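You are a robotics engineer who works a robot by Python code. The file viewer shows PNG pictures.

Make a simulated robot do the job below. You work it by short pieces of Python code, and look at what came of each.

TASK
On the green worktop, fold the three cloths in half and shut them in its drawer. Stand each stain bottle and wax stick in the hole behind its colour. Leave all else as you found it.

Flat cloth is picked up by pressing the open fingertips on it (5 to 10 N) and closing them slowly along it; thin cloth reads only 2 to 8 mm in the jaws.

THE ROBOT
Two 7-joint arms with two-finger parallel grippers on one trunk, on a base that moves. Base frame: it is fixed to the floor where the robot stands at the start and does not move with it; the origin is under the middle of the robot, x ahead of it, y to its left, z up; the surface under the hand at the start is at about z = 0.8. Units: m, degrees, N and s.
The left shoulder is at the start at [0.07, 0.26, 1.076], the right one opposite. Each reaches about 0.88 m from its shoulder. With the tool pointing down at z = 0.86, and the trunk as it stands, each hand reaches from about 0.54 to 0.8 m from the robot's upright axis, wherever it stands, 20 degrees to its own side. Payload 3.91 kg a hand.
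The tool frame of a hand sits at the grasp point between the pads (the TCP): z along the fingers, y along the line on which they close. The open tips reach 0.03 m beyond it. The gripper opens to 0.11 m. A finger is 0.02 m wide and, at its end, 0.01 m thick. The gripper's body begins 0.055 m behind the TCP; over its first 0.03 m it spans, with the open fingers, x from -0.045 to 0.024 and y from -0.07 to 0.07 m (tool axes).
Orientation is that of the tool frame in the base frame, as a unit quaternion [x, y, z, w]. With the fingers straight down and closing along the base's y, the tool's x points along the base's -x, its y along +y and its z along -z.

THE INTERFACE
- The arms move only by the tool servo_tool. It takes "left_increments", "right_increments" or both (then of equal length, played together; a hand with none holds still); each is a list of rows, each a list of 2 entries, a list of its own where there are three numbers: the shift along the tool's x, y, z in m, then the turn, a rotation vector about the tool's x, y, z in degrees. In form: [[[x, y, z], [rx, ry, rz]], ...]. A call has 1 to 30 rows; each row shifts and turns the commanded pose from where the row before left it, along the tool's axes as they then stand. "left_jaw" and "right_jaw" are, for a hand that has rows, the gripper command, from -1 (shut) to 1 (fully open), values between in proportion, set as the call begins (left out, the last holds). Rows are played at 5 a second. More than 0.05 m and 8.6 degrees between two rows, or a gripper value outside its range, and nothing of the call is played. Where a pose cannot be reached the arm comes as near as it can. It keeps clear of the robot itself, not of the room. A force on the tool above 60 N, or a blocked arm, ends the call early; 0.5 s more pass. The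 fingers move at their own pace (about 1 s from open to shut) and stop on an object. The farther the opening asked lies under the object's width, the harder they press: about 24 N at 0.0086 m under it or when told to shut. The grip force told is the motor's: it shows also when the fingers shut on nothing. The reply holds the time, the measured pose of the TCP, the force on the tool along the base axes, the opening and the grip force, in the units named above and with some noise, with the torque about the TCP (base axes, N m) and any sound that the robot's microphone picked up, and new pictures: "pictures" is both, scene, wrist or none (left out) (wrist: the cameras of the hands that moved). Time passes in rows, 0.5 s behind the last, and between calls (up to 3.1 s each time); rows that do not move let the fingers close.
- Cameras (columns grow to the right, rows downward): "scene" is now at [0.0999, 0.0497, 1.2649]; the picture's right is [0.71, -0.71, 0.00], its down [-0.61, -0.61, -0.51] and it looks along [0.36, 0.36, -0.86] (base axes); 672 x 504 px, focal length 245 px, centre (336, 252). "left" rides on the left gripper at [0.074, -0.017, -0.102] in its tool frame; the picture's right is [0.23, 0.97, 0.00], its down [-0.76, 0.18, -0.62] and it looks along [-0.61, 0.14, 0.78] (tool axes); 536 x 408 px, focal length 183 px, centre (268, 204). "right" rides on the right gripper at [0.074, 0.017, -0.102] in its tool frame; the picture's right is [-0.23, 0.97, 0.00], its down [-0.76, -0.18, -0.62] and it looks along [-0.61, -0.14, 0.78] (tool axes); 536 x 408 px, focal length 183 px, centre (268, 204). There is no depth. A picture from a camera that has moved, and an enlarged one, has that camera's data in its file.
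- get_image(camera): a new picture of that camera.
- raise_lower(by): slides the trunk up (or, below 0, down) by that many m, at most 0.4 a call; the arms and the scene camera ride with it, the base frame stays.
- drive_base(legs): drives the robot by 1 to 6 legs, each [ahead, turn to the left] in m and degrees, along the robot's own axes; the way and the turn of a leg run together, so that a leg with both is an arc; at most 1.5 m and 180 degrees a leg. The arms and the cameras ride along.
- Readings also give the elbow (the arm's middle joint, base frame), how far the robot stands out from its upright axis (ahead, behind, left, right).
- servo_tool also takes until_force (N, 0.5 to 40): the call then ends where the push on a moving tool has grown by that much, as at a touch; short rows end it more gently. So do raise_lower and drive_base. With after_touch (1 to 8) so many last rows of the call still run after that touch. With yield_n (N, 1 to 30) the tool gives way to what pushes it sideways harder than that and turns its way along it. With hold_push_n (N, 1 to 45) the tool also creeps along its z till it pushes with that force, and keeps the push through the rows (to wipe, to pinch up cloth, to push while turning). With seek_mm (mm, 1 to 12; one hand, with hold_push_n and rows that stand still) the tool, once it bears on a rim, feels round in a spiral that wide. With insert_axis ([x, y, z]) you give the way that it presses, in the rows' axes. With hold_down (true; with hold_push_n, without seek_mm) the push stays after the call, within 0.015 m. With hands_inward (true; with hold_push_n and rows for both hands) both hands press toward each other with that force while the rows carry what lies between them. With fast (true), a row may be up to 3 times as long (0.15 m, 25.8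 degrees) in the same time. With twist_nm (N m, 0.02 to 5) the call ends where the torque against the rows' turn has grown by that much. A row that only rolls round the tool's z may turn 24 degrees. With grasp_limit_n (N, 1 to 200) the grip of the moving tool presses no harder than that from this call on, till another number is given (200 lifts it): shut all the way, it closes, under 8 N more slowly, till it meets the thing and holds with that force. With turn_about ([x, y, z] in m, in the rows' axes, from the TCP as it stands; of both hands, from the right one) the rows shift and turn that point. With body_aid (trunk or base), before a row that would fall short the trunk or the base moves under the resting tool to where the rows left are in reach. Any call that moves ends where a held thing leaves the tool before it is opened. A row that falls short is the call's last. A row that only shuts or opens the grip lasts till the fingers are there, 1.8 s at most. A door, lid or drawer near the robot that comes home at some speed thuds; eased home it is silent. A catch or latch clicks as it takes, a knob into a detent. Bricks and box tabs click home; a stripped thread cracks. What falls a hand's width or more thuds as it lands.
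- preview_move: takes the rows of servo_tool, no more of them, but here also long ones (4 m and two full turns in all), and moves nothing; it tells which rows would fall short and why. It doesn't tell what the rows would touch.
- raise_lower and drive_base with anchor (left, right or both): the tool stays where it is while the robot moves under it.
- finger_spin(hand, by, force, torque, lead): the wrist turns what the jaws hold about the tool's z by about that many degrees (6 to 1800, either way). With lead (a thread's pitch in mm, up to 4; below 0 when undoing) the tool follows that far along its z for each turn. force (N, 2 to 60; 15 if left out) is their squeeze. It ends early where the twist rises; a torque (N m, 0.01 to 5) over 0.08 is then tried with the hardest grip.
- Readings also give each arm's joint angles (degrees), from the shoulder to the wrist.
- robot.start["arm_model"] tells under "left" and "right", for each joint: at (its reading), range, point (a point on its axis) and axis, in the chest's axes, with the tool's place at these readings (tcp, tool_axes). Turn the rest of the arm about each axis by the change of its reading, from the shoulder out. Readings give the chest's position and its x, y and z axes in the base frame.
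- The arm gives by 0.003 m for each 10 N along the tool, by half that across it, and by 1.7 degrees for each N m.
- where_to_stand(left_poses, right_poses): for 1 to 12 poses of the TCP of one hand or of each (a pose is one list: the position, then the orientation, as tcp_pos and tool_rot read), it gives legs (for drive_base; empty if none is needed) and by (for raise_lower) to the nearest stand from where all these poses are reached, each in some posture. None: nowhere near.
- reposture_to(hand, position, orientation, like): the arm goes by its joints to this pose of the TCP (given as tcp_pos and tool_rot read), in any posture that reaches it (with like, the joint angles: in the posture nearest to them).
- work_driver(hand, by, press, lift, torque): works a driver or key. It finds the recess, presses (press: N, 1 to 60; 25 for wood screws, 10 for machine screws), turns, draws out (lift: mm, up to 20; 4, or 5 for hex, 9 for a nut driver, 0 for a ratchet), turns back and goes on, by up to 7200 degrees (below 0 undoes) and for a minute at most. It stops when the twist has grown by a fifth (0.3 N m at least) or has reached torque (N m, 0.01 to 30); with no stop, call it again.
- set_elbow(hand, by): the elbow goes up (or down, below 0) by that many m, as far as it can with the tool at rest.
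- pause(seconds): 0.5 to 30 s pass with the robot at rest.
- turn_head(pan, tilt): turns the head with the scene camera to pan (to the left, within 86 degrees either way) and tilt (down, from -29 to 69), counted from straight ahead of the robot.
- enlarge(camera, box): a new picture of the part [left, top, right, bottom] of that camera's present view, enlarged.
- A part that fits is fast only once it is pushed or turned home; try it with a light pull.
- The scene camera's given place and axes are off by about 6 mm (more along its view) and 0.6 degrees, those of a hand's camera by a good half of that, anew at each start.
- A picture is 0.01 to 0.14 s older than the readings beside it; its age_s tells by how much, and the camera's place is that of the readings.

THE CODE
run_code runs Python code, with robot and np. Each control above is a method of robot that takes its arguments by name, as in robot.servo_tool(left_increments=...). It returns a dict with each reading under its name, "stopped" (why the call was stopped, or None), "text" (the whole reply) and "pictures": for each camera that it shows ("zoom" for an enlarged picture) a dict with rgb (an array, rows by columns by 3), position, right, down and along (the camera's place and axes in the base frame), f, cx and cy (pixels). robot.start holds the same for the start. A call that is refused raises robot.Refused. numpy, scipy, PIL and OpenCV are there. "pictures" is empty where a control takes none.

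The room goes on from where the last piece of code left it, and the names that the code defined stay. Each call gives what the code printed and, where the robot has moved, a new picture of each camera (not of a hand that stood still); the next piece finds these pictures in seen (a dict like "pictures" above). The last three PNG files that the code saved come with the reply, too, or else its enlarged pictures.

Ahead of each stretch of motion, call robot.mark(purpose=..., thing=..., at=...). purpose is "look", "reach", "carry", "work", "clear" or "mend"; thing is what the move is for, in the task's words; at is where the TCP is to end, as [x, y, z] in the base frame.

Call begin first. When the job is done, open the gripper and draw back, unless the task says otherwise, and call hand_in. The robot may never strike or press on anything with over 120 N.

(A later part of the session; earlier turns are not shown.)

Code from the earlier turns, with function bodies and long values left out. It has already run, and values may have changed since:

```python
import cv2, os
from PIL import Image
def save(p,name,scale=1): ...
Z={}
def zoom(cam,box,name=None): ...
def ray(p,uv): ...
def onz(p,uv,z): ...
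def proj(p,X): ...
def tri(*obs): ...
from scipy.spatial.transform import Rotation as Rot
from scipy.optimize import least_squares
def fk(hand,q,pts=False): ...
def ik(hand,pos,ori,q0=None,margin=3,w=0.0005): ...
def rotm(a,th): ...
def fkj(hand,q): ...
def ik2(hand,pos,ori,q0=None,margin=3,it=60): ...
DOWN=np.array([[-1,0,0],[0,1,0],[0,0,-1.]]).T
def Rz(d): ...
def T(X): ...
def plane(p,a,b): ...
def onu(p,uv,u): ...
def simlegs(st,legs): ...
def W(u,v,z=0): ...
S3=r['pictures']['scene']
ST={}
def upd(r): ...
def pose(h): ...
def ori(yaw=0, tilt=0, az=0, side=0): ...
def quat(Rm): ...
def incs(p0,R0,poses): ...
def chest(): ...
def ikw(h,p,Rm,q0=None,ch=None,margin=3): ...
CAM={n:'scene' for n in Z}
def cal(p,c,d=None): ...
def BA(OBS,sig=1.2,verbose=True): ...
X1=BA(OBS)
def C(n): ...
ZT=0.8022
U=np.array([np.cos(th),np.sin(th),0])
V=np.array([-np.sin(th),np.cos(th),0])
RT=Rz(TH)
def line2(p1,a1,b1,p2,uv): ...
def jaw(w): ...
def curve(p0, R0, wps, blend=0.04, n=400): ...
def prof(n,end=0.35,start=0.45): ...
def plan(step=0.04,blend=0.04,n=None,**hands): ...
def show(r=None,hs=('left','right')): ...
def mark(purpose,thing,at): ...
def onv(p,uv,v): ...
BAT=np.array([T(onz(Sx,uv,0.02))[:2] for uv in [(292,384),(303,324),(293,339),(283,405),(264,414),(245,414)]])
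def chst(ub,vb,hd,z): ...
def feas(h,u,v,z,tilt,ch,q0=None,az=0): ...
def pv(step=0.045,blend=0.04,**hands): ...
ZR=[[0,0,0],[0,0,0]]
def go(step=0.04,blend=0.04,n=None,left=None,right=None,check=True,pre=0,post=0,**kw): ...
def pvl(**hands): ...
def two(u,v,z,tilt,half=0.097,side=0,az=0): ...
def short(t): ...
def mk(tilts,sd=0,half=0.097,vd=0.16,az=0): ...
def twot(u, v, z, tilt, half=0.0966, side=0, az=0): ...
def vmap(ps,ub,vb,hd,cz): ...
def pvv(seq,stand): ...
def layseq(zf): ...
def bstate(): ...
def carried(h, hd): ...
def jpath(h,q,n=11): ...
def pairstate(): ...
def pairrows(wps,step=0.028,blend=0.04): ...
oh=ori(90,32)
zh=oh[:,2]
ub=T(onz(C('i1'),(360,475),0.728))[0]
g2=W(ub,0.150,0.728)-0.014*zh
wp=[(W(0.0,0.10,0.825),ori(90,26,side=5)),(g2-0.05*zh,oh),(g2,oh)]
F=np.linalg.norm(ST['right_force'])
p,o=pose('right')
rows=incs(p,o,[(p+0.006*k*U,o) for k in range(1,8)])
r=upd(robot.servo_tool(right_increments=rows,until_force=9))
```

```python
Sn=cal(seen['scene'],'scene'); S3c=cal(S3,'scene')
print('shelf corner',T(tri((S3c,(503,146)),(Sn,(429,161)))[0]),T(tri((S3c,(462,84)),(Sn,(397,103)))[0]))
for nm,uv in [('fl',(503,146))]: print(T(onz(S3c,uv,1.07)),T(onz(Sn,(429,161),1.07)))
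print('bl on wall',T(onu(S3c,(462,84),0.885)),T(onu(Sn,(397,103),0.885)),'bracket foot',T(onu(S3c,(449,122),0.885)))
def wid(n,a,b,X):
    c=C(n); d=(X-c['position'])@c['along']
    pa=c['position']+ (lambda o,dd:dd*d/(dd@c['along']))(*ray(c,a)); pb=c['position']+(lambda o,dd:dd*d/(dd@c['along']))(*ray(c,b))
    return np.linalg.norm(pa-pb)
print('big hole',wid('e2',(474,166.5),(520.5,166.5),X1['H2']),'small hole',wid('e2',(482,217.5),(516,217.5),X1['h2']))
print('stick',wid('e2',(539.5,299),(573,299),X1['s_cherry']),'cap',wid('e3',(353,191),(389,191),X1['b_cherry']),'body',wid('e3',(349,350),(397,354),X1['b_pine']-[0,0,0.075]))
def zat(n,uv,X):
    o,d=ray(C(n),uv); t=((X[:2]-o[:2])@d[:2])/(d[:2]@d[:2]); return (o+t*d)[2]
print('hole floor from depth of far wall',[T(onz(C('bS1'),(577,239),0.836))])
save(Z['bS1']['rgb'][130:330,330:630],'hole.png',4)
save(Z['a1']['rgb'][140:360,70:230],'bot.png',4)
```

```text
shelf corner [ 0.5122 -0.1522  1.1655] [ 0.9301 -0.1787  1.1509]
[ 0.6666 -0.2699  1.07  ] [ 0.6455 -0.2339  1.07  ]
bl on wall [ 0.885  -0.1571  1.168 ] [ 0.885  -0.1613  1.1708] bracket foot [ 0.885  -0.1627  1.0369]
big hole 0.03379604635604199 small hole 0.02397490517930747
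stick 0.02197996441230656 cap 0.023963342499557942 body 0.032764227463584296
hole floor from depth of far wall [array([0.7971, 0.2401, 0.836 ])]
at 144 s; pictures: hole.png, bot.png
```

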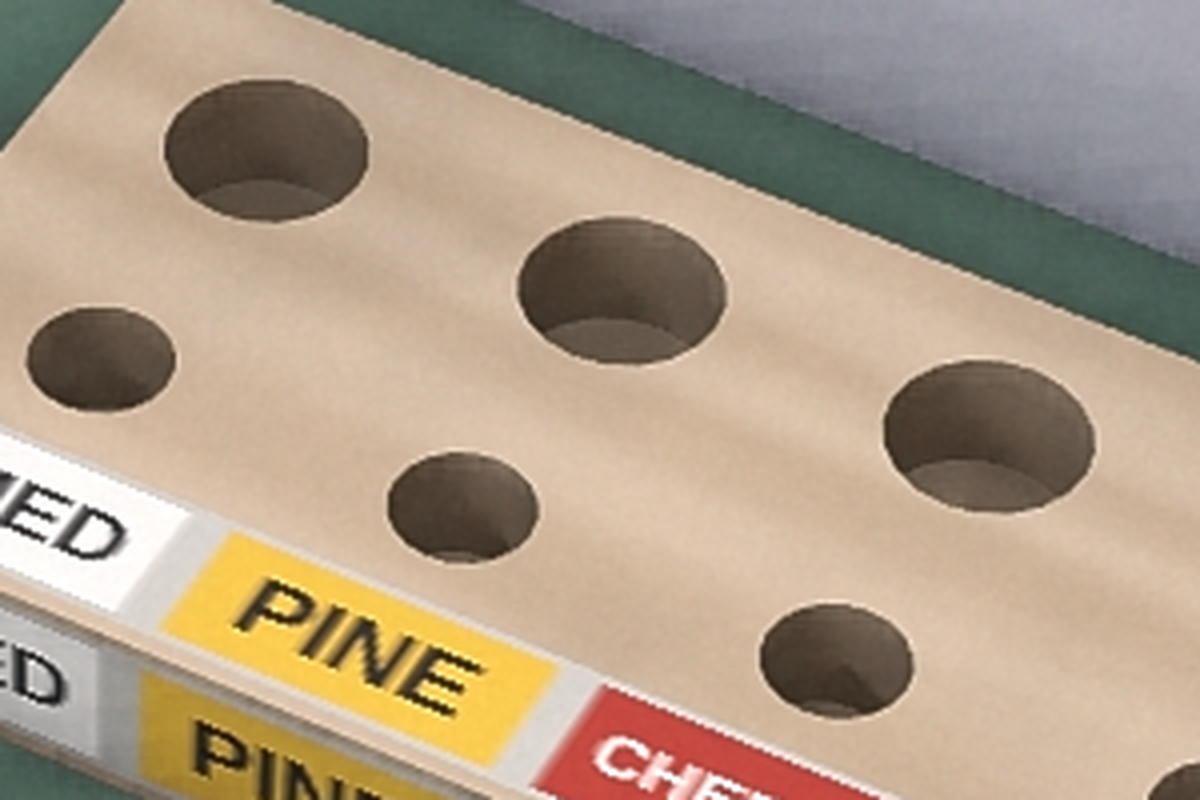

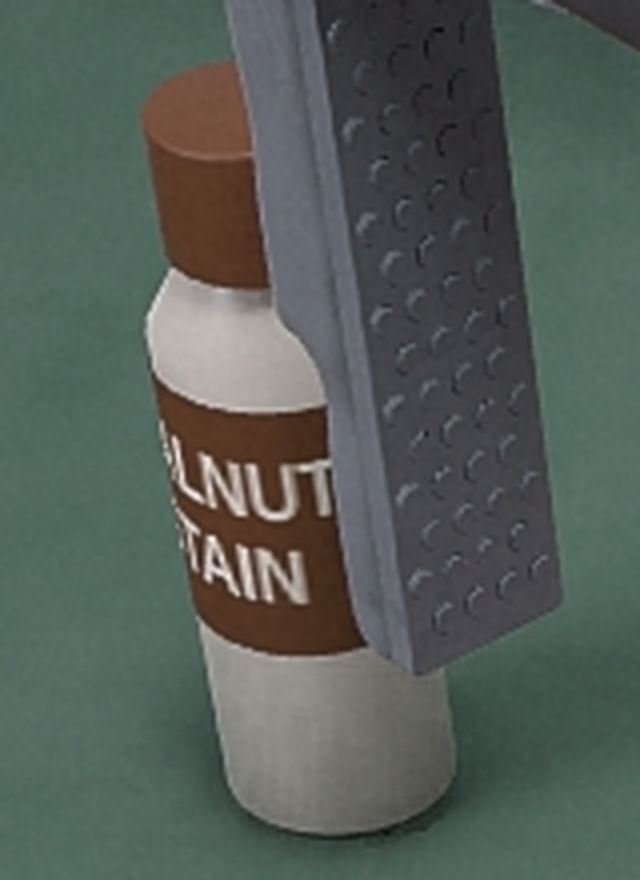

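```python
print('hole floor',[T(tri((C('bS1'),(485,202)),(C('e2'),(406,166)))[0])])
# far wall foot of hole H1 in bS1: the top of the floor ellipse against the top of the rim ellipse
c=C('bS1'); rimtop=onz(c,(330+621/4,130+218/4),0.836); o_,d_=ray(c,(330+619/4,130+318/4)); t=((rimtop[:2]-o_[:2])@d_[:2])/(d_[:2]@d_[:2]); print('floor z',(o_+t*d_)[2])
ITEM={k:T(X1[k]) for k in X1 if k[:2] in('s_','b_')}
COL=['limed','pine','cherry','walnut','ebony']
HOLE={}
for i,cn in enumerate(COL):
    HOLE['b_'+cn]=np.array([0.797,0.3716-0.066*i,0.836]); HOLE['s_'+cn]=np.array([0.741,0.3716-0.066*i,0.836])
def gp(u,v,ztip,tilt,az,past=0.003):
    o=ori(0,tilt,az); tip=W(u,v,ztip)+past*(RT@Rz(az)@np.array([1,0,0]))
    return tip-0.03*o[:,2],o
def shoulder(stand): 
    c,A=chst(*stand); return T(c+A@np.array([0.07,0.26,0]))
def azof(u,v,stand,k=1.0):
    s=shoulder(stand); return np.degrees(np.arctan2(v-s[1],u-s[0]))*k
for stand in [(0.07,0.205,-22,1.24),(0.07,0.205,-28,1.24),(0.07,0.205,-28,1.28),(0.07,0.205,-34,1.26),(0.04,0.20,-30,1.22)]:
  for tilt in (35,):
    s=''
    for k in ITEM:
        for (u,v,_),lift in ((ITEM[k],0),(HOLE[k],0.065)):
            z=(0.87 if k[0]=='b' else 0.838)+lift
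            p,o=gp(u,v,z,tilt,azof(u,v,stand,0.85))
            q,e,P=ikw('left',p,o,[20,0,0,80,0,-70,0],chst(*stand))
            s+='%s(%d,%d,%d)%s '%(k if lift==0 else '>',q[1],q[3],q[5],'' if e<1e-3 else '!!')
    print(stand,tilt,s)
```

```text
hole floor [array([0.7968, 0.3062, 0.8365])]
floor z 0.8145295677212538
(0.07, 0.205, -22, 1.24) 35 s_pine(5,132,-91) >(5,114,-98) s_walnut(6,104,-85) >(2,105,-95) s_cherry(7,119,-90) >(4,110,-97) s_limed(2,109,-88) >(6,116,-99) s_ebony(-17,33,-54) >(0,98,-92) b_walnut(5,120,-95) >(1,96,-94) b_cherry(-7,85,-82) >(4,101,-97) b_pine(-5,95,-87) >(6,105,-98) b_limed(-15,72,-77) >(8,107,-99) b_ebony(-12,47,-64) >(-1,88,-91) 
(0.07, 0.205, -28, 1.24) 35 s_pine(10,135,-90) >(8,119,-100) s_walnut(6,108,-87) >(5,111,-97) s_cherry(9,124,-91) >(7,116,-99) s_limed(7,114,-89) >(8,120,-100) s_ebony(-10,49,-62) >(3,104,-94) b_walnut(7,123,-96) >(5,102,-97) b_cherry(-2,92,-85) >(7,107,-99) b_pine(-1,102,-90) >(9,110,-101) b_limed(-10,80,-81) >(11,112,-102) b_ebony(-6,59,-70) >(2,95,-94) 
(0.07, 0.205, -28, 1.28) 35 s_pine(0,129,-82) >(6,115,-93) s_walnut(5,103,-80) >(5,107,-90) s_cherry(10,119,-83) >(6,112,-92) s_limed(7,109,-82) >(6,117,-93) s_ebony(-11,41,-55) >(3,101,-88) b_walnut(1,118,-88) >(5,99,-91) b_cherry(-2,88,-79) >(7,104,-93) b_pine(0,97,-83) >(8,107,-94) b_limed(-10,76,-74) >(9,109,-95) b_ebony(-6,54,-64) >(2,92,-88) 
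(0.07, 0.205, -34, 1.26) 35 s_pine(15,135,-85) >(9,121,-98) s_walnut(5,109,-84) >(8,114,-95) s_cherry(12,125,-87) >(8,119,-97) s_limed(11,117,-87) >(9,122,-98) s_ebony(-5,58,-65) >(6,108,-93) b_walnut(5,123,-93) >(8,106,-97) b_cherry(1,97,-85) >(10,111,-98) b_pine(3,106,-88) >(11,113,-99) b_limed(-4,86,-81) >(12,114,-100) b_ebony(-1,67,-72) >(6,100,-94) 
(0.04, 0.2, -30, 1.22) 35 s_pine(9,134,-95) >(9,116,-102) s_walnut(10,105,-88) >(6,109,-99) s_cherry(8,123,-94) >(8,113,-101) s_limed(6,115,-92) >(11,118,-102) s_ebony(-8,48,-63) >(4,102,-96) b_walnut(10,120,-98) >(7,99,-98) b_cherry(-1,91,-87) >(9,104,-100) b_pine(0,102,-92) >(12,107,-102) b_limed(-8,81,-83) >(14,108,-102) b_ebony(-3,57,-71) >(4,92,-95)
at 144 s; pictures: none, as the robot has not moved
```

```python
legs=[[0.245,0],[0.028,-18.6]]
nb=simlegs(bstate(),legs); print(nb)
STAND=(*nb,1.29); TILT=30
def azs(u,v): return azof(u,v,STAND,0.85)
it=ITEM['b_walnut']; pg,og_=gp(it[0],it[1],ZT+0.036,TILT,azs(it[0],it[1]),0.005)
pre=(pg-0.10*og_[:,2],og_)
lp=vmap([pre],*STAND)[0]; print('left now to',T(lp[0]))
p,o=pose('right'); zh=o[:,2]
c,A=chest(); park=(c+A@np.array([0.24,-0.29,-0.63]),A@Rot.from_euler('y',-25,degrees=True).as_matrix()@Rz(45)@DOWN)
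rw=[(p-0.06*zh,o),park]; lw=[lp]
print(T(park[0]),short(pv(left=lw,right=rw,step=0.04)))
```

```text
[  0.0512   0.2073 -27.95  ]
left now to [0.243  0.7225 1.0849]
[-0.0297 -0.071   0.7935] left hand would fall short: row 16, 17, 18, 19 (row 16: the arm would meet the robot's body; short by 0.015 m and 4.0 degrees)
at 144 s; pictures: scene
```

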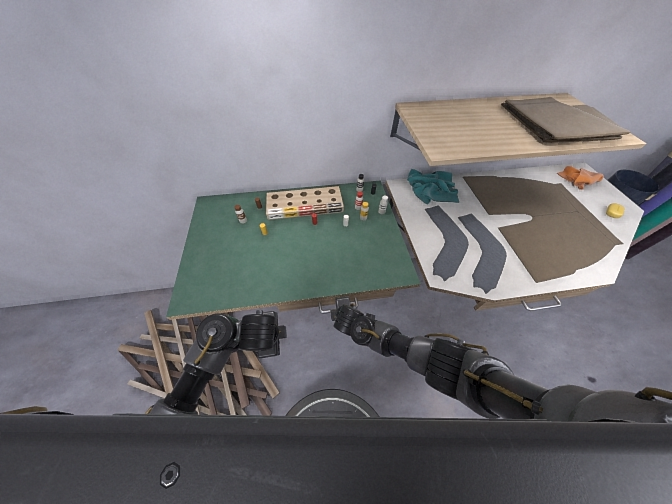

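```python
ZF=0.8145
def keyposes(k,tilt,stand,kaz=0.85):
    it=ITEM[k]; ho=HOLE[k]; h=0.036 if k[0]=='b' else 0.032
    a1=azof(it[0],it[1],stand,kaz); a2=azof(ho[0],ho[1],stand,kaz)
    g=gp(it[0],it[1],ZT+h,tilt,a1,0.005); l=gp(it[0],it[1],0.86+h,tilt,a1,0.005)
    hv=gp(ho[0],ho[1],0.86+h,tilt,a2,0.005); d=gp(ho[0],ho[1],ZF+h,tilt,a2,0.005)
    return [g,l,hv,d]
for cz,tilt in ((1.29,35),(1.29,42),(1.33,30),(1.33,35),(1.33,40),(1.36,35)):
    stand=(*nb,cz); out=[]
    for grp in (['b_walnut','b_pine','b_limed'],['b_cherry','b_ebony','s_ebony'],['s_limed','s_pine','s_walnut','s_cherry']):
        ps=[gp(0.72,0.45,0.86,tilt,0)]
        for k in grp: ps+=keyposes(k,tilt,stand)
        out.append(short(pvl(left=vmap(ps,*stand))).replace('left hand would fall short: ','').replace("the arm would meet the robot's body",'BODY'))
    print(cz,tilt,out)
```

```text
1.29 35 ['every row is in reach', 'every row is in reach', 'every row is in reach']
1.29 42 ['every row is in reach', 'every row is in reach', 'row 7 (row 7: BODY; short by 0.019 m and 0.0 degrees)']
1.33 30 ['every row is in reach', 'row 6, 10, 11 (row 6: the arm is stretched; short by 0.016 m and 1.0 degrees)', 'every row is in reach']
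1.33 35 ['every row is in reach', 'row 10 (row 10: the arm is stretched; short by 0.02 m and 1.0 degrees)', 'every row is in reach']
1.33 40 ['every row is in reach', 'row 10 (row 10: the arm is stretched; short by 0.007 m and 0.0 degrees)', 'every row is in reach']
1.36 35 ['every row is in reach', 'row 6, 10, 11 (row 6: the arm is stretched; short by 0.022 m and 1.0 degrees)', 'every row is in reach']
at 144 s; pictures: scene
```

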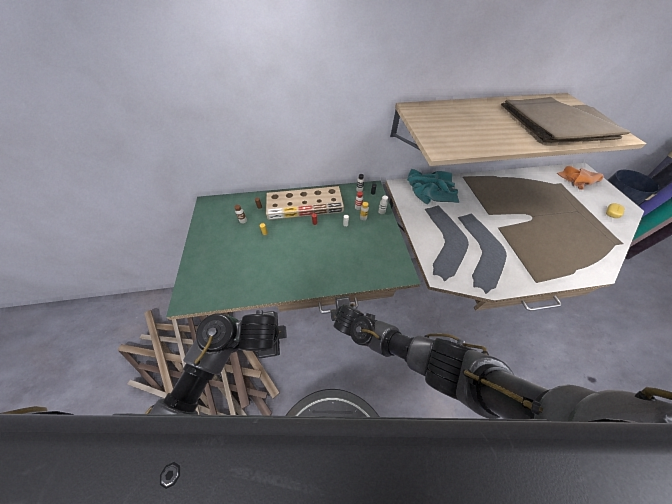

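```python
TILT=35
pg,og_=gp(it[0],it[1],ZT+0.036,TILT,azs(it[0],it[1]),0.005)
pre=(pg-0.075*og_[:,2],og_)
lw=[vmap([pre],*STAND)[0]]
t=short(pv(left=lw,right=rw,step=0.04)); print(t)
if 'short' not in t:
    mark('clear','the drawer handle',park[0])
    r=go(left=lw,right=rw,step=0.04,pre=1,right_jaw=jaw(0.034),left_jaw=jaw(0.05))
    zoom('scene',[275,270,415,375],'i3')
```

```text
every row is in reach
left tcp [0.2481 0.7251 1.0574] z [ 0.4946  0.2821 -0.8221] F [-0.   0.2 -0.2] w 0.0504 gf 0.0 q [-1.0, 7.0, 33.0, 125.0, 24.0, -94.0, -15.0]
right tcp [-0.0278 -0.0715  0.7926] z [ 0.4194 -0.0672 -0.9053] F [-0.3 -0.1  0. ] w 0.0336 gf 0.0 q [-14.0, 43.0, -58.0, 105.0, 23.0, -48.0, 4.0]
base [-0.2172  0.2561] -9.4 chest z 1.4235 t 149.7
at 150 s; pictures: scene, right, left, i3.png
```

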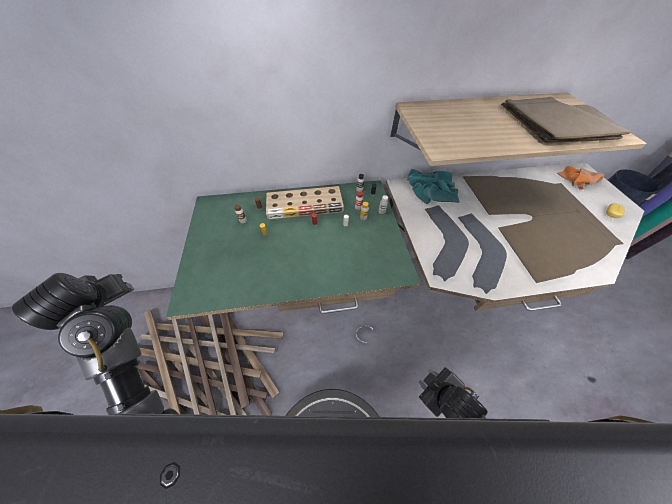

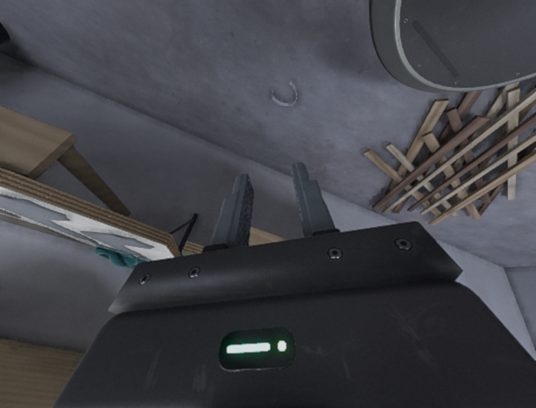

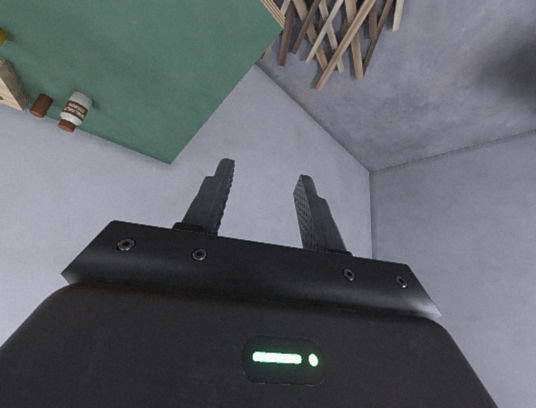

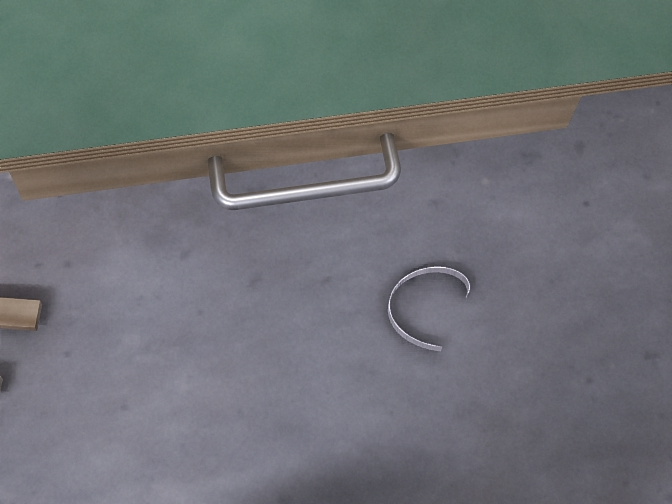

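```python
CAM['i3']='scene'
curl=[T(onz(C('i3'),uv,0.01))[:2] for uv in [(389,310),(410,338),(440,349),(398,285)]]; print('curl',curl)
b0=bstate()
s=least_squares(lambda p:simlegs(b0,[[p[0],p[1]],[0.12,-28-b0[2]-p[1]]])[:2]-np.array([0.05,0.208]),[0.15,5]).x
legs=[[float(s[0]),float(s[1])],[0.12,float(-28-b0[2]-s[1])]]; print(legs)
for i in (0,1):
    for f in (0.5,1):
        b=simlegs(b0,legs[:i]+[[legs[i][0]*f,legs[i][1]*f]]); hnd=b[:2]+Rz(b[2])[:2,:2]@[0.24,-0.292]
        print(b,'hand',hnd,'battens',np.linalg.norm(BAT-b[:2],axis=1).min().round(3),'curl',np.linalg.norm(np.array(curl)-b[:2],axis=1).min().round(3))
mark('reach','the walnut stain bottle',pg)
r=upd(robot.drive_base(legs=legs)); show(r)
```

```text
curl [array([0.3611, 0.0143]), array([ 0.3208, -0.0061]), array([ 0.3011, -0.0424]), array([ 0.3924, -0.0045])]
[[0.15340954786972075, 6.4397236898590835], [0.12, -25.08972368985908]]
[-0.1412  0.2458 -6.1301] hand [ 0.0663 -0.0702] battens 0.335 curl 0.526
[-0.0647  0.2397 -2.9103] hand [ 0.1601 -0.0641] battens 0.316 curl 0.457
[ -0.0056   0.2302 -15.4551] hand [ 0.1479 -0.1152] battens 0.3 curl 0.403
[  0.05    0.208 -28.   ] hand [ 0.1248 -0.1625] battens 0.307 curl 0.345
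left tcp [0.6433 0.4998 1.0575] z [ 0.5609  0.1059 -0.8211] F [-0.   0.3  0. ] w 0.0504 gf 0.1 q [-1.0, 7.0, 33.0, 125.0, 24.0, -94.0, -15.0]
right tcp [ 0.1233 -0.1637  0.7925] z [ 0.374  -0.1994 -0.9057] F [-0.4 -0.3 -0.2] w 0.0336 gf 0.1 q [-14.0, 43.0, -58.0, 105.0, 23.0, -48.0, 3.0]
base [0.0485 0.2048] -28.5 chest z 1.4235 t 153.1
at 153 s; pictures: scene, right, left
```

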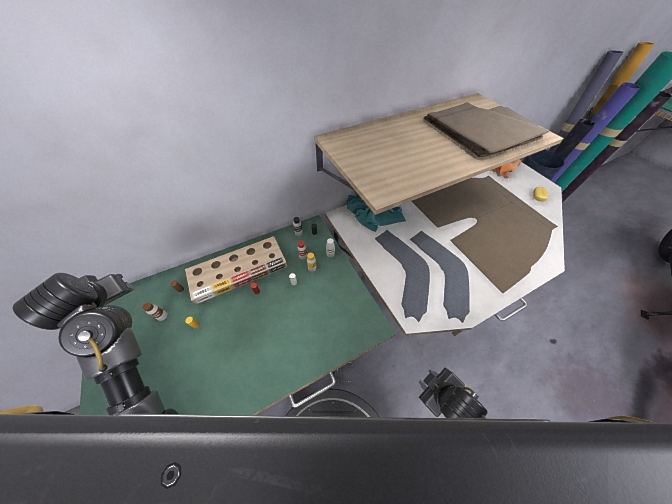

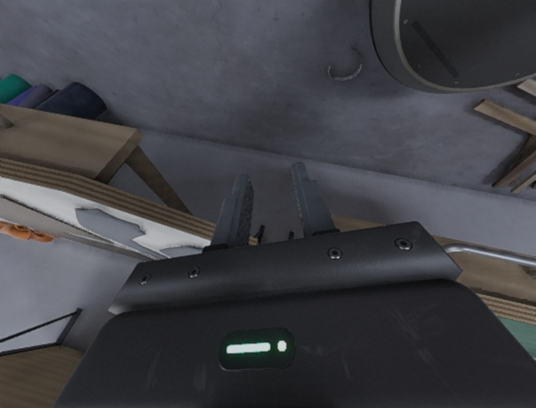

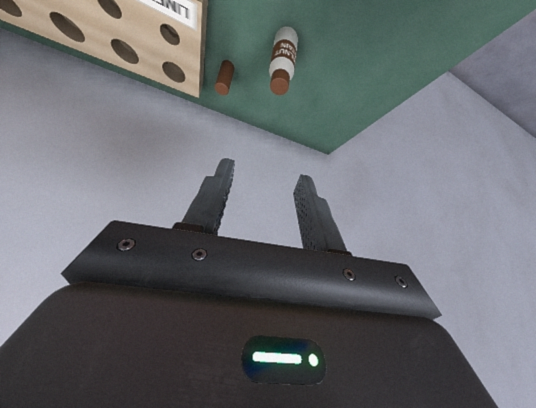

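```python
def zc(cam,box,name,show_=True):
    p=zoom(cam,box,name if show_ else None); Z[name]=p; CAM[name]=cam; return p
zc('left',[150,0,310,122],'j1'); zc('scene',[180,225,292,309],'j2'); zc('scene',[245,210,357,294],'j3')
zc('left',[0,0,160,122],'j4',False)
```

```text
at 153 s; pictures: j1.png, j2.png, j3.png
```

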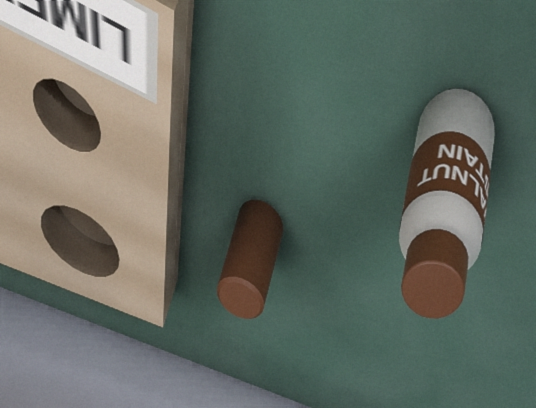

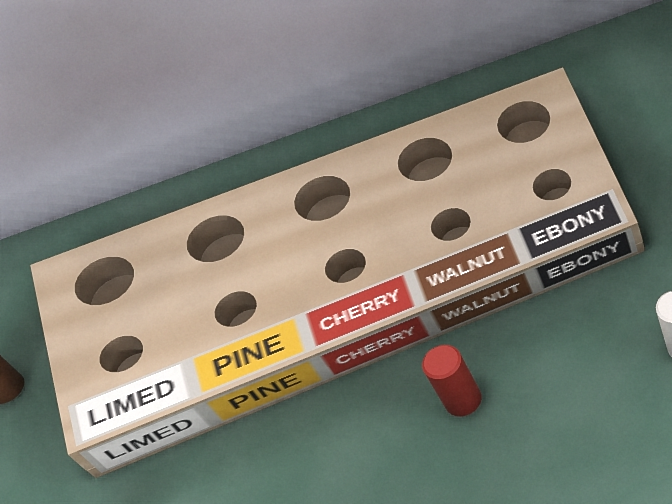

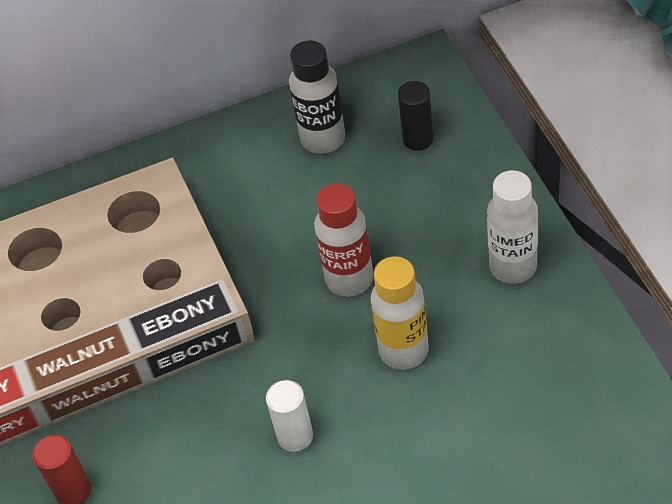

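```python
from scipy.ndimage import map_coordinates, gaussian_filter
def projN(p,X):
    v=X-p['position']; d=v@p['along']
    return np.stack([p['cx']+p['f']*(v@p['right'])/d-0.5,p['cy']+p['f']*(v@p['down'])/d-0.5],-1)
def rimfit(p,ctr,rad,z=0.836,span=0.004,angs=None,sign=1):
    g=gaussian_filter(p['rgb'].astype(float).mean(2),0.8); c=np.array(ctr[:2],float); H,Wd=g.shape
    angs=np.radians(np.arange(0,360,5.)) if angs is None else np.radians(angs)
    for itn in range(3):
        rs=np.linspace(rad-span,rad+span,81); pts=[];gs=[]
        for a in angs:
            uv=c+rs[:,None]*[np.cos(a),np.sin(a)]
            X=uv[:,:1]*U+uv[:,1:]*V+[0,0,z]; px=projN(p,X)
            if px.min()<2 or px[:,0].max()>Wd-3 or px[:,1].max()>H-3: continue
            val=map_coordinates(g,[px[:,1],px[:,0]],order=1); gr=np.gradient(val)*sign
            i=np.argmax(gr); w=np.clip(gr-0.5*gr[i],0,None)*(np.abs(np.arange(81)-i)<12)
            if w.sum()<=0: continue
            pts.append((uv*w[:,None]).sum(0)/w.sum()); gs.append(gr[i])
        if len(pts)<12: return None
        pts=np.array(pts)
        s=least_squares(lambda x:np.linalg.norm(pts-x[:2],axis=1)-x[2],np.r_[c,rad],loss='cauchy',f_scale=0.0002)
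        c=s.x[:2]; rad=s.x[2]; span=max(span*0.6,0.0015)
    return np.r_[c,rad,np.median(np.abs(s.fun)),len(pts)]
def holes(n,keys=None):
    for k in (keys or HOLE):
        f=rimfit(C(n),HOLE[k],0.017 if k[0]=='b' else 0.012)
        if f is not None and f[3]<0.0004: print(n,k,'d(mm)',((f[:2]-HOLE[k][:2])*1000).round(2),'r',round(f[2]*1000,2),'res',round(f[3]*1000,2),int(f[4]))
for n in ('j2','j1','j4','bL2','e2'): holes(n)
print('walnut bottle',T(onz(C('j1'),(434,290),0.888)),'walnut stick',T(onz(C('j1'),(241.5,298.5),0.8525)))
```

```text
j2 b_limed d(mm) [-0.28 -0.34] r 17.01 res 0.08 72
j2 s_limed d(mm) [-0.27 -0.34] r 12.04 res 0.06 72
j2 b_pine d(mm) [-0.24 -0.28] r 16.98 res 0.05 72
j2 s_pine d(mm) [-0.23 -0.34] r 12.03 res 0.06 72
j2 b_cherry d(mm) [-0.2  -0.29] r 17.01 res 0.08 72
j2 s_cherry d(mm) [-0.22 -0.31] r 12.04 res 0.06 72
j2 b_walnut d(mm) [-0.17 -0.3 ] r 17.02 res 0.06 72
j2 s_walnut d(mm) [-0.2 -0.3] r 12.05 res 0.05 72
j2 b_ebony d(mm) [-0.14 -0.28] r 17.0 res 0.06 72
j2 s_ebony d(mm) [-0.15 -0.29] r 12.01 res 0.06 72
j1 b_limed d(mm) [-0.23 -1.33] r 16.93 res 0.08 72
j1 s_limed d(mm) [-0.13 -1.33] r 12.0 res 0.05 72
j4 b_pine d(mm) [-0.2  -1.18] r 16.94 res 0.1 72
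j4 s_pine d(mm) [-0.03 -1.16] r 11.98 res 0.06 44
j4 b_cherry d(mm) [-0.14 -1.1 ] r 16.96 res 0.07 72
j4 b_walnut d(mm) [-0.04 -0.86] r 16.84 res 0.07 29
bL2 b_limed d(mm) [-0.17 -0.43] r 16.8 res 0.1 72
bL2 s_limed d(mm) [-0.2  -0.44] r 11.85 res 0.11 72
bL2 b_pine d(mm) [-0.17 -0.43] r 16.81 res 0.15 72
bL2 s_pine d(mm) [-0.12 -0.39] r 11.88 res 0.09 72
bL2 b_cherry d(mm) [-0.21 -0.29] r 16.81 res 0.17 72
bL2 s_cherry d(mm) [-0.19 -0.28] r 11.82 res 0.16 72
bL2 b_walnut d(mm) [-0.2  -0.17] r 16.82 res 0.15 72
bL2 s_walnut d(mm) [-0.28 -0.2 ] r 11.8 res 0.18 50
e2 b_limed d(mm) [0.3  0.25] r 16.98 res 0.08 72
e2 s_limed d(mm) [0.29 0.17] r 12.01 res 0.07 72
e2 b_pine d(mm) [0.26 0.28] r 16.95 res 0.12 72
e2 s_pine d(mm) [0.3  0.22] r 11.97 res 0.09 72
e2 b_cherry d(mm) [0.36 0.28] r 16.96 res 0.11 72
e2 s_cherry d(mm) [0.32 0.24] r 11.99 res 0.08 72
e2 b_walnut d(mm) [0.34 0.28] r 16.95 res 0.1 72
e2 s_walnut d(mm) [0.34 0.28] r 11.97 res 0.09 72
e2 b_ebony d(mm) [ 0.3  -0.05] r 17.27 res 0.13 26
walnut bottle [0.698 0.515 0.888] walnut stick [0.7731 0.446  0.8525]
at 153 s; pictures: none, as the robot has not moved
```

```python
r=upd(robot.raise_lower(by=-0.133)); show(r)
STAND=(*bstate(),ST['chest position'][2])
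zc('left',[170,60,370,212],'k1')
```

```text
left tcp [0.6439 0.4994 0.9248] z [ 0.5611  0.1072 -0.8208] F [0.1 0.2 0. ] w 0.0504 gf 0.0 q [-1.0, 7.0, 33.0, 125.0, 24.0, -94.0, -15.0]
right tcp [ 0.1233 -0.1639  0.6599] z [ 0.3741 -0.199  -0.9058] F [-0.5 -0.2 -0.3] w 0.0336 gf 0.1 q [-14.0, 43.0, -58.0, 105.0, 23.0, -48.0, 3.0]
base [0.0485 0.2048] -28.5 chest z 1.2909 t 155.3
at 155 s; pictures: scene, right, left, k1.png
```

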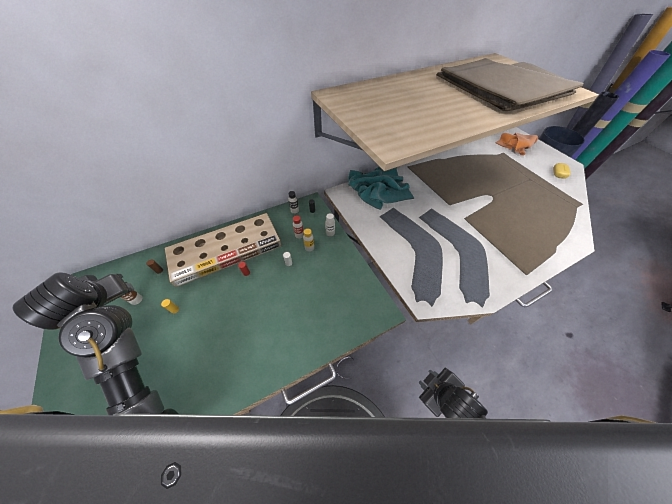

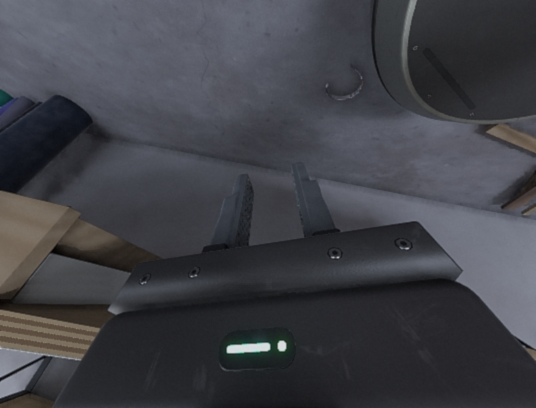

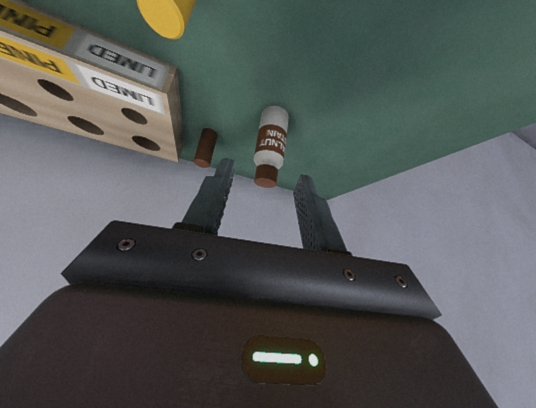

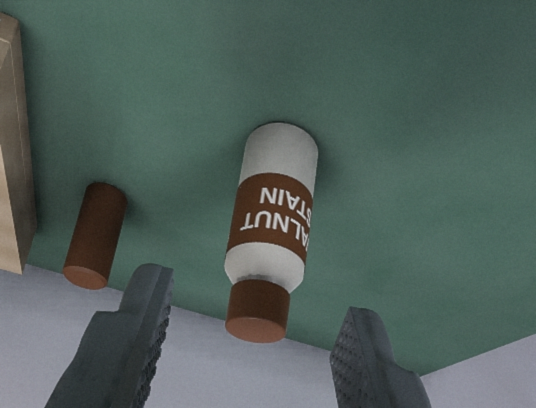

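```python
RAD={'b':0.016,'s':0.011}
def cylmodel(p,x,rad,z0,hs,cham=0.001,nb=15):
    # x: u, v, lean in u, lean in v ; returns points on the outline and outward neighbours
    b=W(x[0],x[1],z0); ax=np.array([0,0,1.])+x[2]*U+x[3]*V; ax/=np.linalg.norm(ax)
    d=p['position']-b; d-=ax*(d@ax); D=np.linalg.norm(d); e1=d/D; e2=np.cross(ax,e1); al=np.arccos(rad/D)
    P=[];Q=[]
    for s in (1,-1):
        n=np.cos(al)*e1+s*np.sin(al)*e2
        for h in hs: P.append(b+h*ax+rad*n); Q.append(b+h*ax+(rad+0.001)*n)
    for a in np.linspace(-al*0.8,al*0.8,nb):
        n=np.cos(a)*e1+np.sin(a)*e2; P.append(b+cham*ax+rad*n); Q.append(b+cham*ax+(rad+0.001)*n)
    return np.array(P),np.array(Q)
def cylfit(n,ctr,kind,z0,hmax=0.028,lean=False,span=8,out=None,fitr=False,cham=0.001):
    p=C(n); rad=RAD[kind]; hs=np.linspace(0.004,hmax,10); x=np.array([ctr[0],ctr[1],0,0,rad],float)
    im=[gaussian_filter(p['rgb'][:,:,k].astype(float),0.9) for k in range(3)]
    for itn in range(4):
        P,Q=cylmodel(p,x,x[4],z0,hs,cham); a=projN(p,P); nn=projN(p,Q)-a; nn/=np.linalg.norm(nn,axis=1)[:,None]
        m=len(hs)
        for sl in (slice(0,m),slice(m,2*m),slice(2*m,None)):
            tg=np.gradient(a[sl],axis=0); tg/=np.linalg.norm(tg,axis=1)[:,None]; n2=np.c_[tg[:,1],-tg[:,0]]; nn[sl]=n2*np.sign((n2*nn[sl]).sum(1))[:,None]
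        ts=np.linspace(-span,span,65); E=[]
        for i in range(len(a)):
            px=a[i]+ts[:,None]*nn[i]
            gr=np.sqrt(sum(np.gradient(map_coordinates(ch,[px[:,1],px[:,0]],order=1,mode='nearest'))**2 for ch in im))
            j=np.argmax(gr); w=np.clip(gr-0.6*gr[j],0,None)*(np.abs(ts-ts[j])<2.5); E.append(a[i]+nn[i]*(ts*w).sum()/max(w.sum(),1e-9))
        E=np.array(E)
        def f(y):
            return np.r_[((projN(p,cylmodel(p,y,y[4],z0,hs,cham)[0])-E)*nn).sum(1),y[2]/(0.03 if lean else 1e-4),y[3]/(0.03 if lean else 1e-4),(y[4]-rad)/(0.002 if fitr else 1e-6)]
        s=least_squares(f,x,loss='cauchy',f_scale=0.7,x_scale=[1e-3,1e-3,1e-2,1e-2,1e-4]); x=s.x; span=max(3,span*0.6)
    if out:
        k=2; img=cv2.resize(p['rgb'],None,fx=k,fy=k,interpolation=cv2.INTER_CUBIC).copy()
        for e in projN(p,cylmodel(p,x,x[4],z0,hs,cham)[0]): cv2.circle(img,(int(round((e[0]+.5)*k-.5)),int(round((e[1]+.5)*k-.5))),1,(0,255,255),-1)
        save(img,out)
    return x,np.median(np.abs(s.fun[:-3]))
for fr in (False,True):
    print(cylfit('k1',ITEM['b_walnut'],'b',ZT,hmax=0.045,fitr=fr,out='fit.png'),ITEM['b_walnut'])
    print(cylfit('k1',ITEM['s_walnut'],'s',ZT,hmax=0.04,fitr=fr),ITEM['s_walnut'])
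    print('j1',cylfit('j1',ITEM['b_walnut'],'b',ZT,hmax=0.045,fitr=fr))
    print('j3',cylfit('j3',ITEM['b_limed'],'b',ZT,hmax=0.045,fitr=fr),ITEM['b_limed'])
    print('j3',cylfit('j3',ITEM['s_limed'],'s',ZT,hmax=0.04,fitr=fr),ITEM['s_limed'])
```

```text
(array([ 0.6982,  0.5144,  0.    , -0.    ,  0.016 ]), np.float64(0.26853059301376436)) [0.6979 0.5158 0.889 ]
(array([ 0.7728,  0.4456, -0.    , -0.    ,  0.011 ]), np.float64(0.4843360189140384)) [0.7742 0.4469 0.8517]
j1 (array([ 0.6981,  0.5145,  0.    , -0.    ,  0.016 ]), np.float64(0.25376083747633926))
j3 (array([ 0.6668, -0.1054, -0.    , -0.    ,  0.016 ]), np.float64(0.10641960598037745)) [ 0.6665 -0.1049  0.8887]
j3 (array([ 0.6129,  0.0726, -0.    ,  0.    ,  0.011 ]), np.float64(0.07511241987366639)) [0.6129 0.073  0.8525]
(array([ 0.6983,  0.5144,  0.    , -0.    ,  0.0161]), np.float64(0.1690302407585457)) [0.6979 0.5158 0.889 ]
(array([ 0.7724,  0.4456, -0.    ,  0.    ,  0.0108]), np.float64(0.12729290175733968)) [0.7742 0.4469 0.8517]
j1 (array([ 0.6981,  0.5145,  0.    , -0.    ,  0.016 ]), np.float64(0.25498358191127346))
j3 (array([ 0.6671, -0.1055, -0.    , -0.    ,  0.0162]), np.float64(0.16997685895234593)) [ 0.6665 -0.1049  0.8887]
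j3 (array([ 0.6129,  0.0726, -0.    ,  0.    ,  0.011 ]), np.float64(0.06637513242414486)) [0.6129 0.073  0.8525]
at 155 s; pictures: fit.png
```

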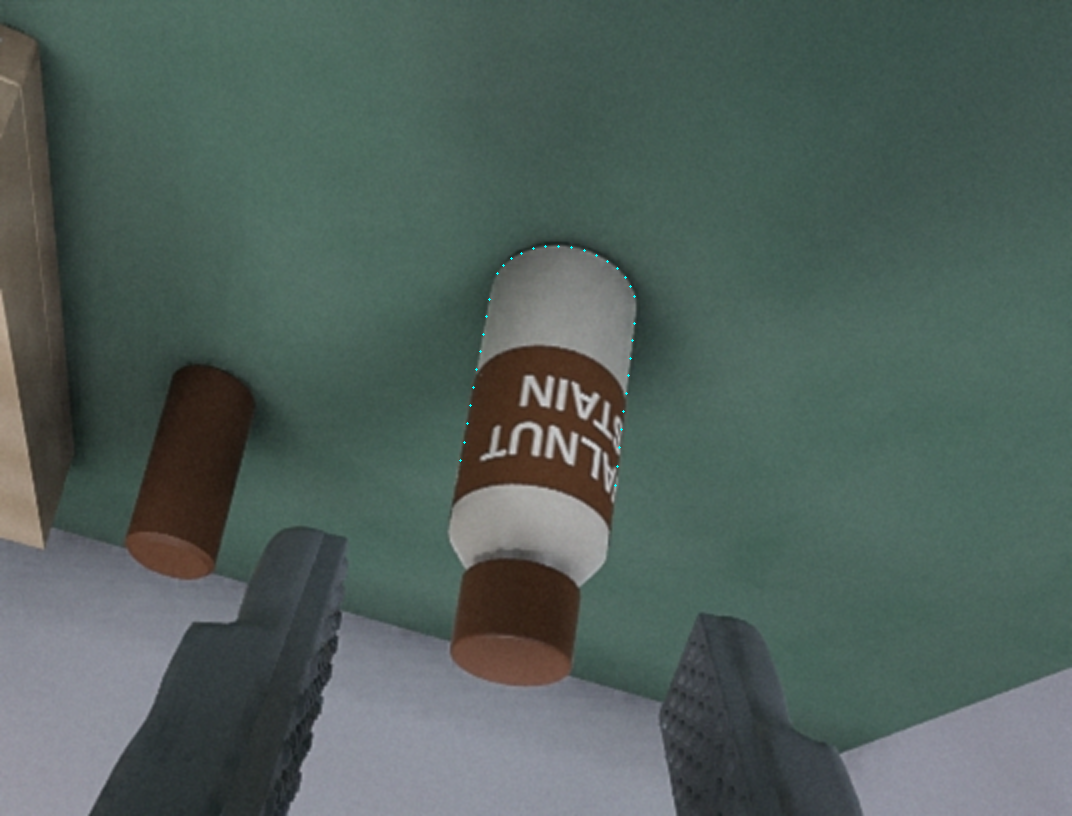

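```python
HT={'b':0.040,'s':0.032}; OPEN={'b':0.05,'s':0.04}
NAME={k:(k[2:]+(' stain bottle' if k[0]=='b' else ' wax stick')) for k in ITEM}
HELD={}
def boxat(cam,X,w):
    p=cal(robot.get_image(camera=cam)['pictures'][cam],cam); a=proj(p,X); Hh,Ww=p['rgb'].shape[:2]; h=w*Hh/Ww
    l=float(np.clip(a[0]-w/2,0,Ww-w)); t=float(np.clip(a[1]-h/2,0,Hh-h)); return [int(l),int(t),int(l+w),int(t+h)]
def grip(k,out='fit.png'):
    r=upd(robot.servo_tool(left_increments=[ZR,ZR],left_jaw=-1,grasp_limit_n=14)); show(r,('left',))
    p,o=pose('left'); tip=T(p+0.03*o[:,2]); d=RT.T@o[:,2]; d=d[:2]/np.linalg.norm(d[:2]); c0=tip[:2]-0.005*d
    zc('left',boxat('left',W(c0[0],c0[1],ZT+0.012),150),'grip',False)
    x,res=cylfit('grip',c0,k[0],ZT,hmax=0.022,span=12,out=out)
    HELD['bot']=o.T@(W(x[0],x[1],ZT)-p); HELD['ax']=o.T@np.array([0,0,1.]); HELD['k']=k
    print('held at',x[:2],'res',round(res,2),'in tool (mm)',(HELD['bot']*1000).round(1))
k='b_walnut'; ITEM[k][:2]=[0.6982,0.5145]; it=ITEM[k]
pg,o1=gp(it[0],it[1],ZT+HT['b'],TILT,azs(it[0],it[1]),0.005)
mark('reach',NAME[k],pg)
r=go(left=[(pg-0.04*o1[:,2],o1),(pg,o1)],step=0.02)
grip(k)
```

```text
left tcp [0.686  0.5114 0.8664] z [ 0.5604  0.121  -0.8193] F [0.4 0.2 0. ] w 0.0504 gf 0.1 q [8.0, -0.0, 42.0, 110.0, 22.0, -80.0, -27.0]
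base [0.0485 0.2048] -28.5 chest z 1.2909 t 156.7
left tcp [0.686  0.5117 0.8664] z [ 0.5566  0.1159 -0.8227] F [ 0.1 -0.2  0.2] w 0.0304 gf 13.5 q [8.0, -0.0, 43.0, 110.0, 22.0, -81.0, -27.0]
base [0.0485 0.2048] -28.5 chest z 1.2909 t 158.0
held at [0.6988 0.5142] res 0.8 in tool (mm) [25.8 -0.  60.2]
at 158 s; pictures: scene, left, fit.png
```

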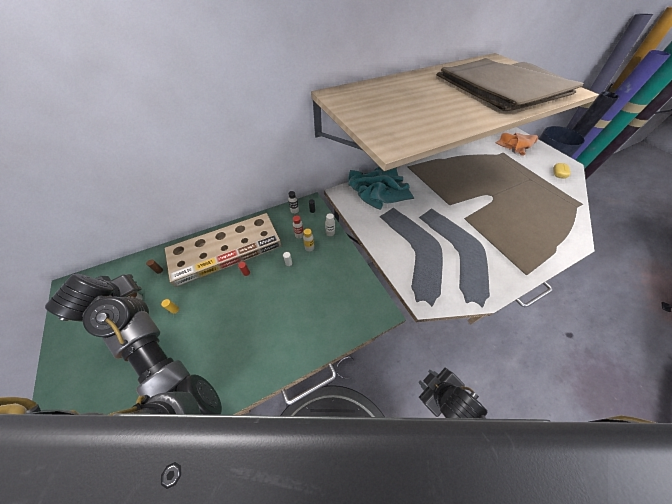

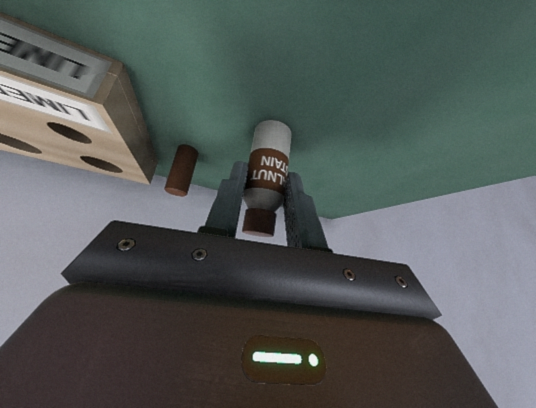

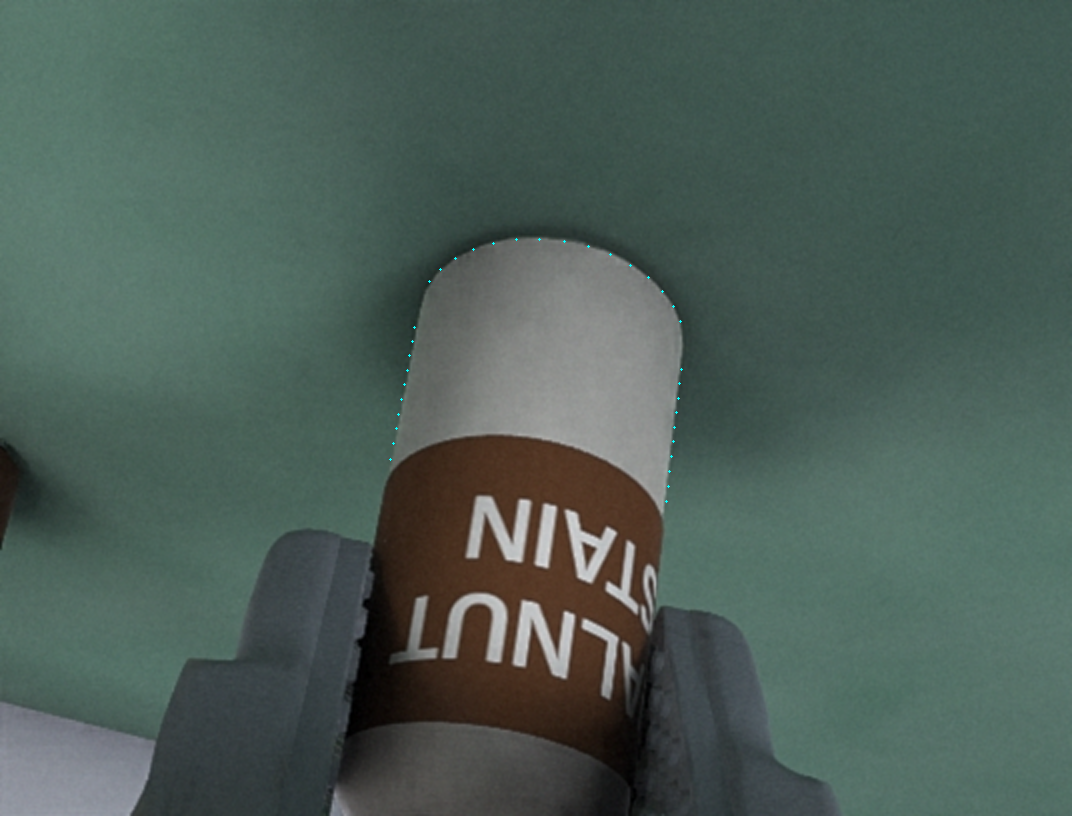

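```python
def heldpose(u,v,z,az=None):
    p,o=pose('left')
    ax=o@HELD['ax']; rv=np.cross(ax,[0,0,1.]); o=Rot.from_rotvec(rv).as_matrix()@o
    if az is not None:
        d=RT.T@o[:,2]; o=Rz(az-np.degrees(np.arctan2(d[1],d[0])))@o
    return W(u,v,z)-o@HELD['bot'],o
def heldnow():
    p,o=pose('left'); return T(p+o@HELD['bot'])
def hovercheck(k,out='fit.png'):
    b=heldnow(); ho=HOLE[k]
    p=zc('left',boxat('left',W(ho[0],ho[1],0.842),130),'hov',False)
    cp=T(C('hov')['position']); a0=np.degrees(np.arctan2(cp[1]-ho[1],cp[0]-ho[0]))
    f=rimfit(C('hov'),ho,RAD[k[0]]+0.001,angs=a0+np.arange(-75,76,4.),span=0.003)
    # same with the radius held, from the edge found
    x,res=cylfit('hov',b,k[0],b[2],hmax=0.022,span=12,out=out)
    hc=f[:2]+(f[2]-RAD[k[0]]-0.001)*np.array([np.cos(np.radians(a0)),np.sin(np.radians(a0))])*0.8
    print('bottom by arm',b,'by camera',x[:2],'res',round(res,2)); print('rim',f[:2],'r',round(f[2]*1000,2),'res',round(f[3]*1000,2),'-> centre',hc,'map',ho[:2])
    d=hc-x[:2]; print('shift needed (mm)',(d*1000).round(2))
    img=np.array(Image.open(out)); aa=np.radians(np.arange(0,360,10))
    for e in projN(C('hov'),np.array([W(hc[0]+(RAD[k[0]]+.001)*np.cos(a),hc[1]+(RAD[k[0]]+.001)*np.sin(a),0.836) for a in aa])): cv2.circle(img,(int(round(e[0]*2+.5)),int(round(e[1]*2+.5))),2,(255,0,0),-1)
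    save(img,out)
    return d
def carry(k,via=(),zc_=0.868,zh=0.849,off=(0,0),step=0.035):
    b=heldnow(); ho=HOLE[k]; a2=azs(ho[0],ho[1]); a1=np.degrees(np.arctan2(*(RT.T@pose('left')[1][:,2])[[1,0]]))
    pts=[(b[0],b[1],zc_)]+list(via)+[(ho[0]+off[0],ho[1]+off[1],zc_)]
    L=np.r_[0,np.cumsum([np.linalg.norm(np.subtract(pts[i+1],pts[i])) for i in range(len(pts)-1)])]
    wp=[heldpose(*q,a1+(a2-a1)*l/L[-1]) for q,l in zip(pts,L)]+[heldpose(ho[0]+off[0],ho[1]+off[1],zh,a2)]
    mark('carry',NAME[k]+' to its hole',heldpose(ho[0],ho[1],ZF,a2)[0])
    return go(left=wp,step=step,blend=0.02)
r=carry(k,off=(0,-0.0008))
d=hovercheck(k)
```

```text
left tcp [0.7839 0.1769 0.9125] z [ 0.5403 -0.179  -0.8222] F [ 0.1  0.3 -0.3] w 0.0304 gf 13.4 q [26.0, 3.0, 0.0, 89.0, 14.0, -81.0, -6.0]
base [0.0485 0.2048] -28.5 chest z 1.2909 t 161.5
bottom by arm [0.7963 0.1727 0.8483] by camera [0.796  0.1728] res 0.85
rim [0.7962 0.1724] r 17.02 res 0.05 -> centre [0.7961 0.1724] map [0.797  0.1736]
shift needed (mm) [ 0.13 -0.36]
at 162 s; pictures: scene, left, fit.png
```

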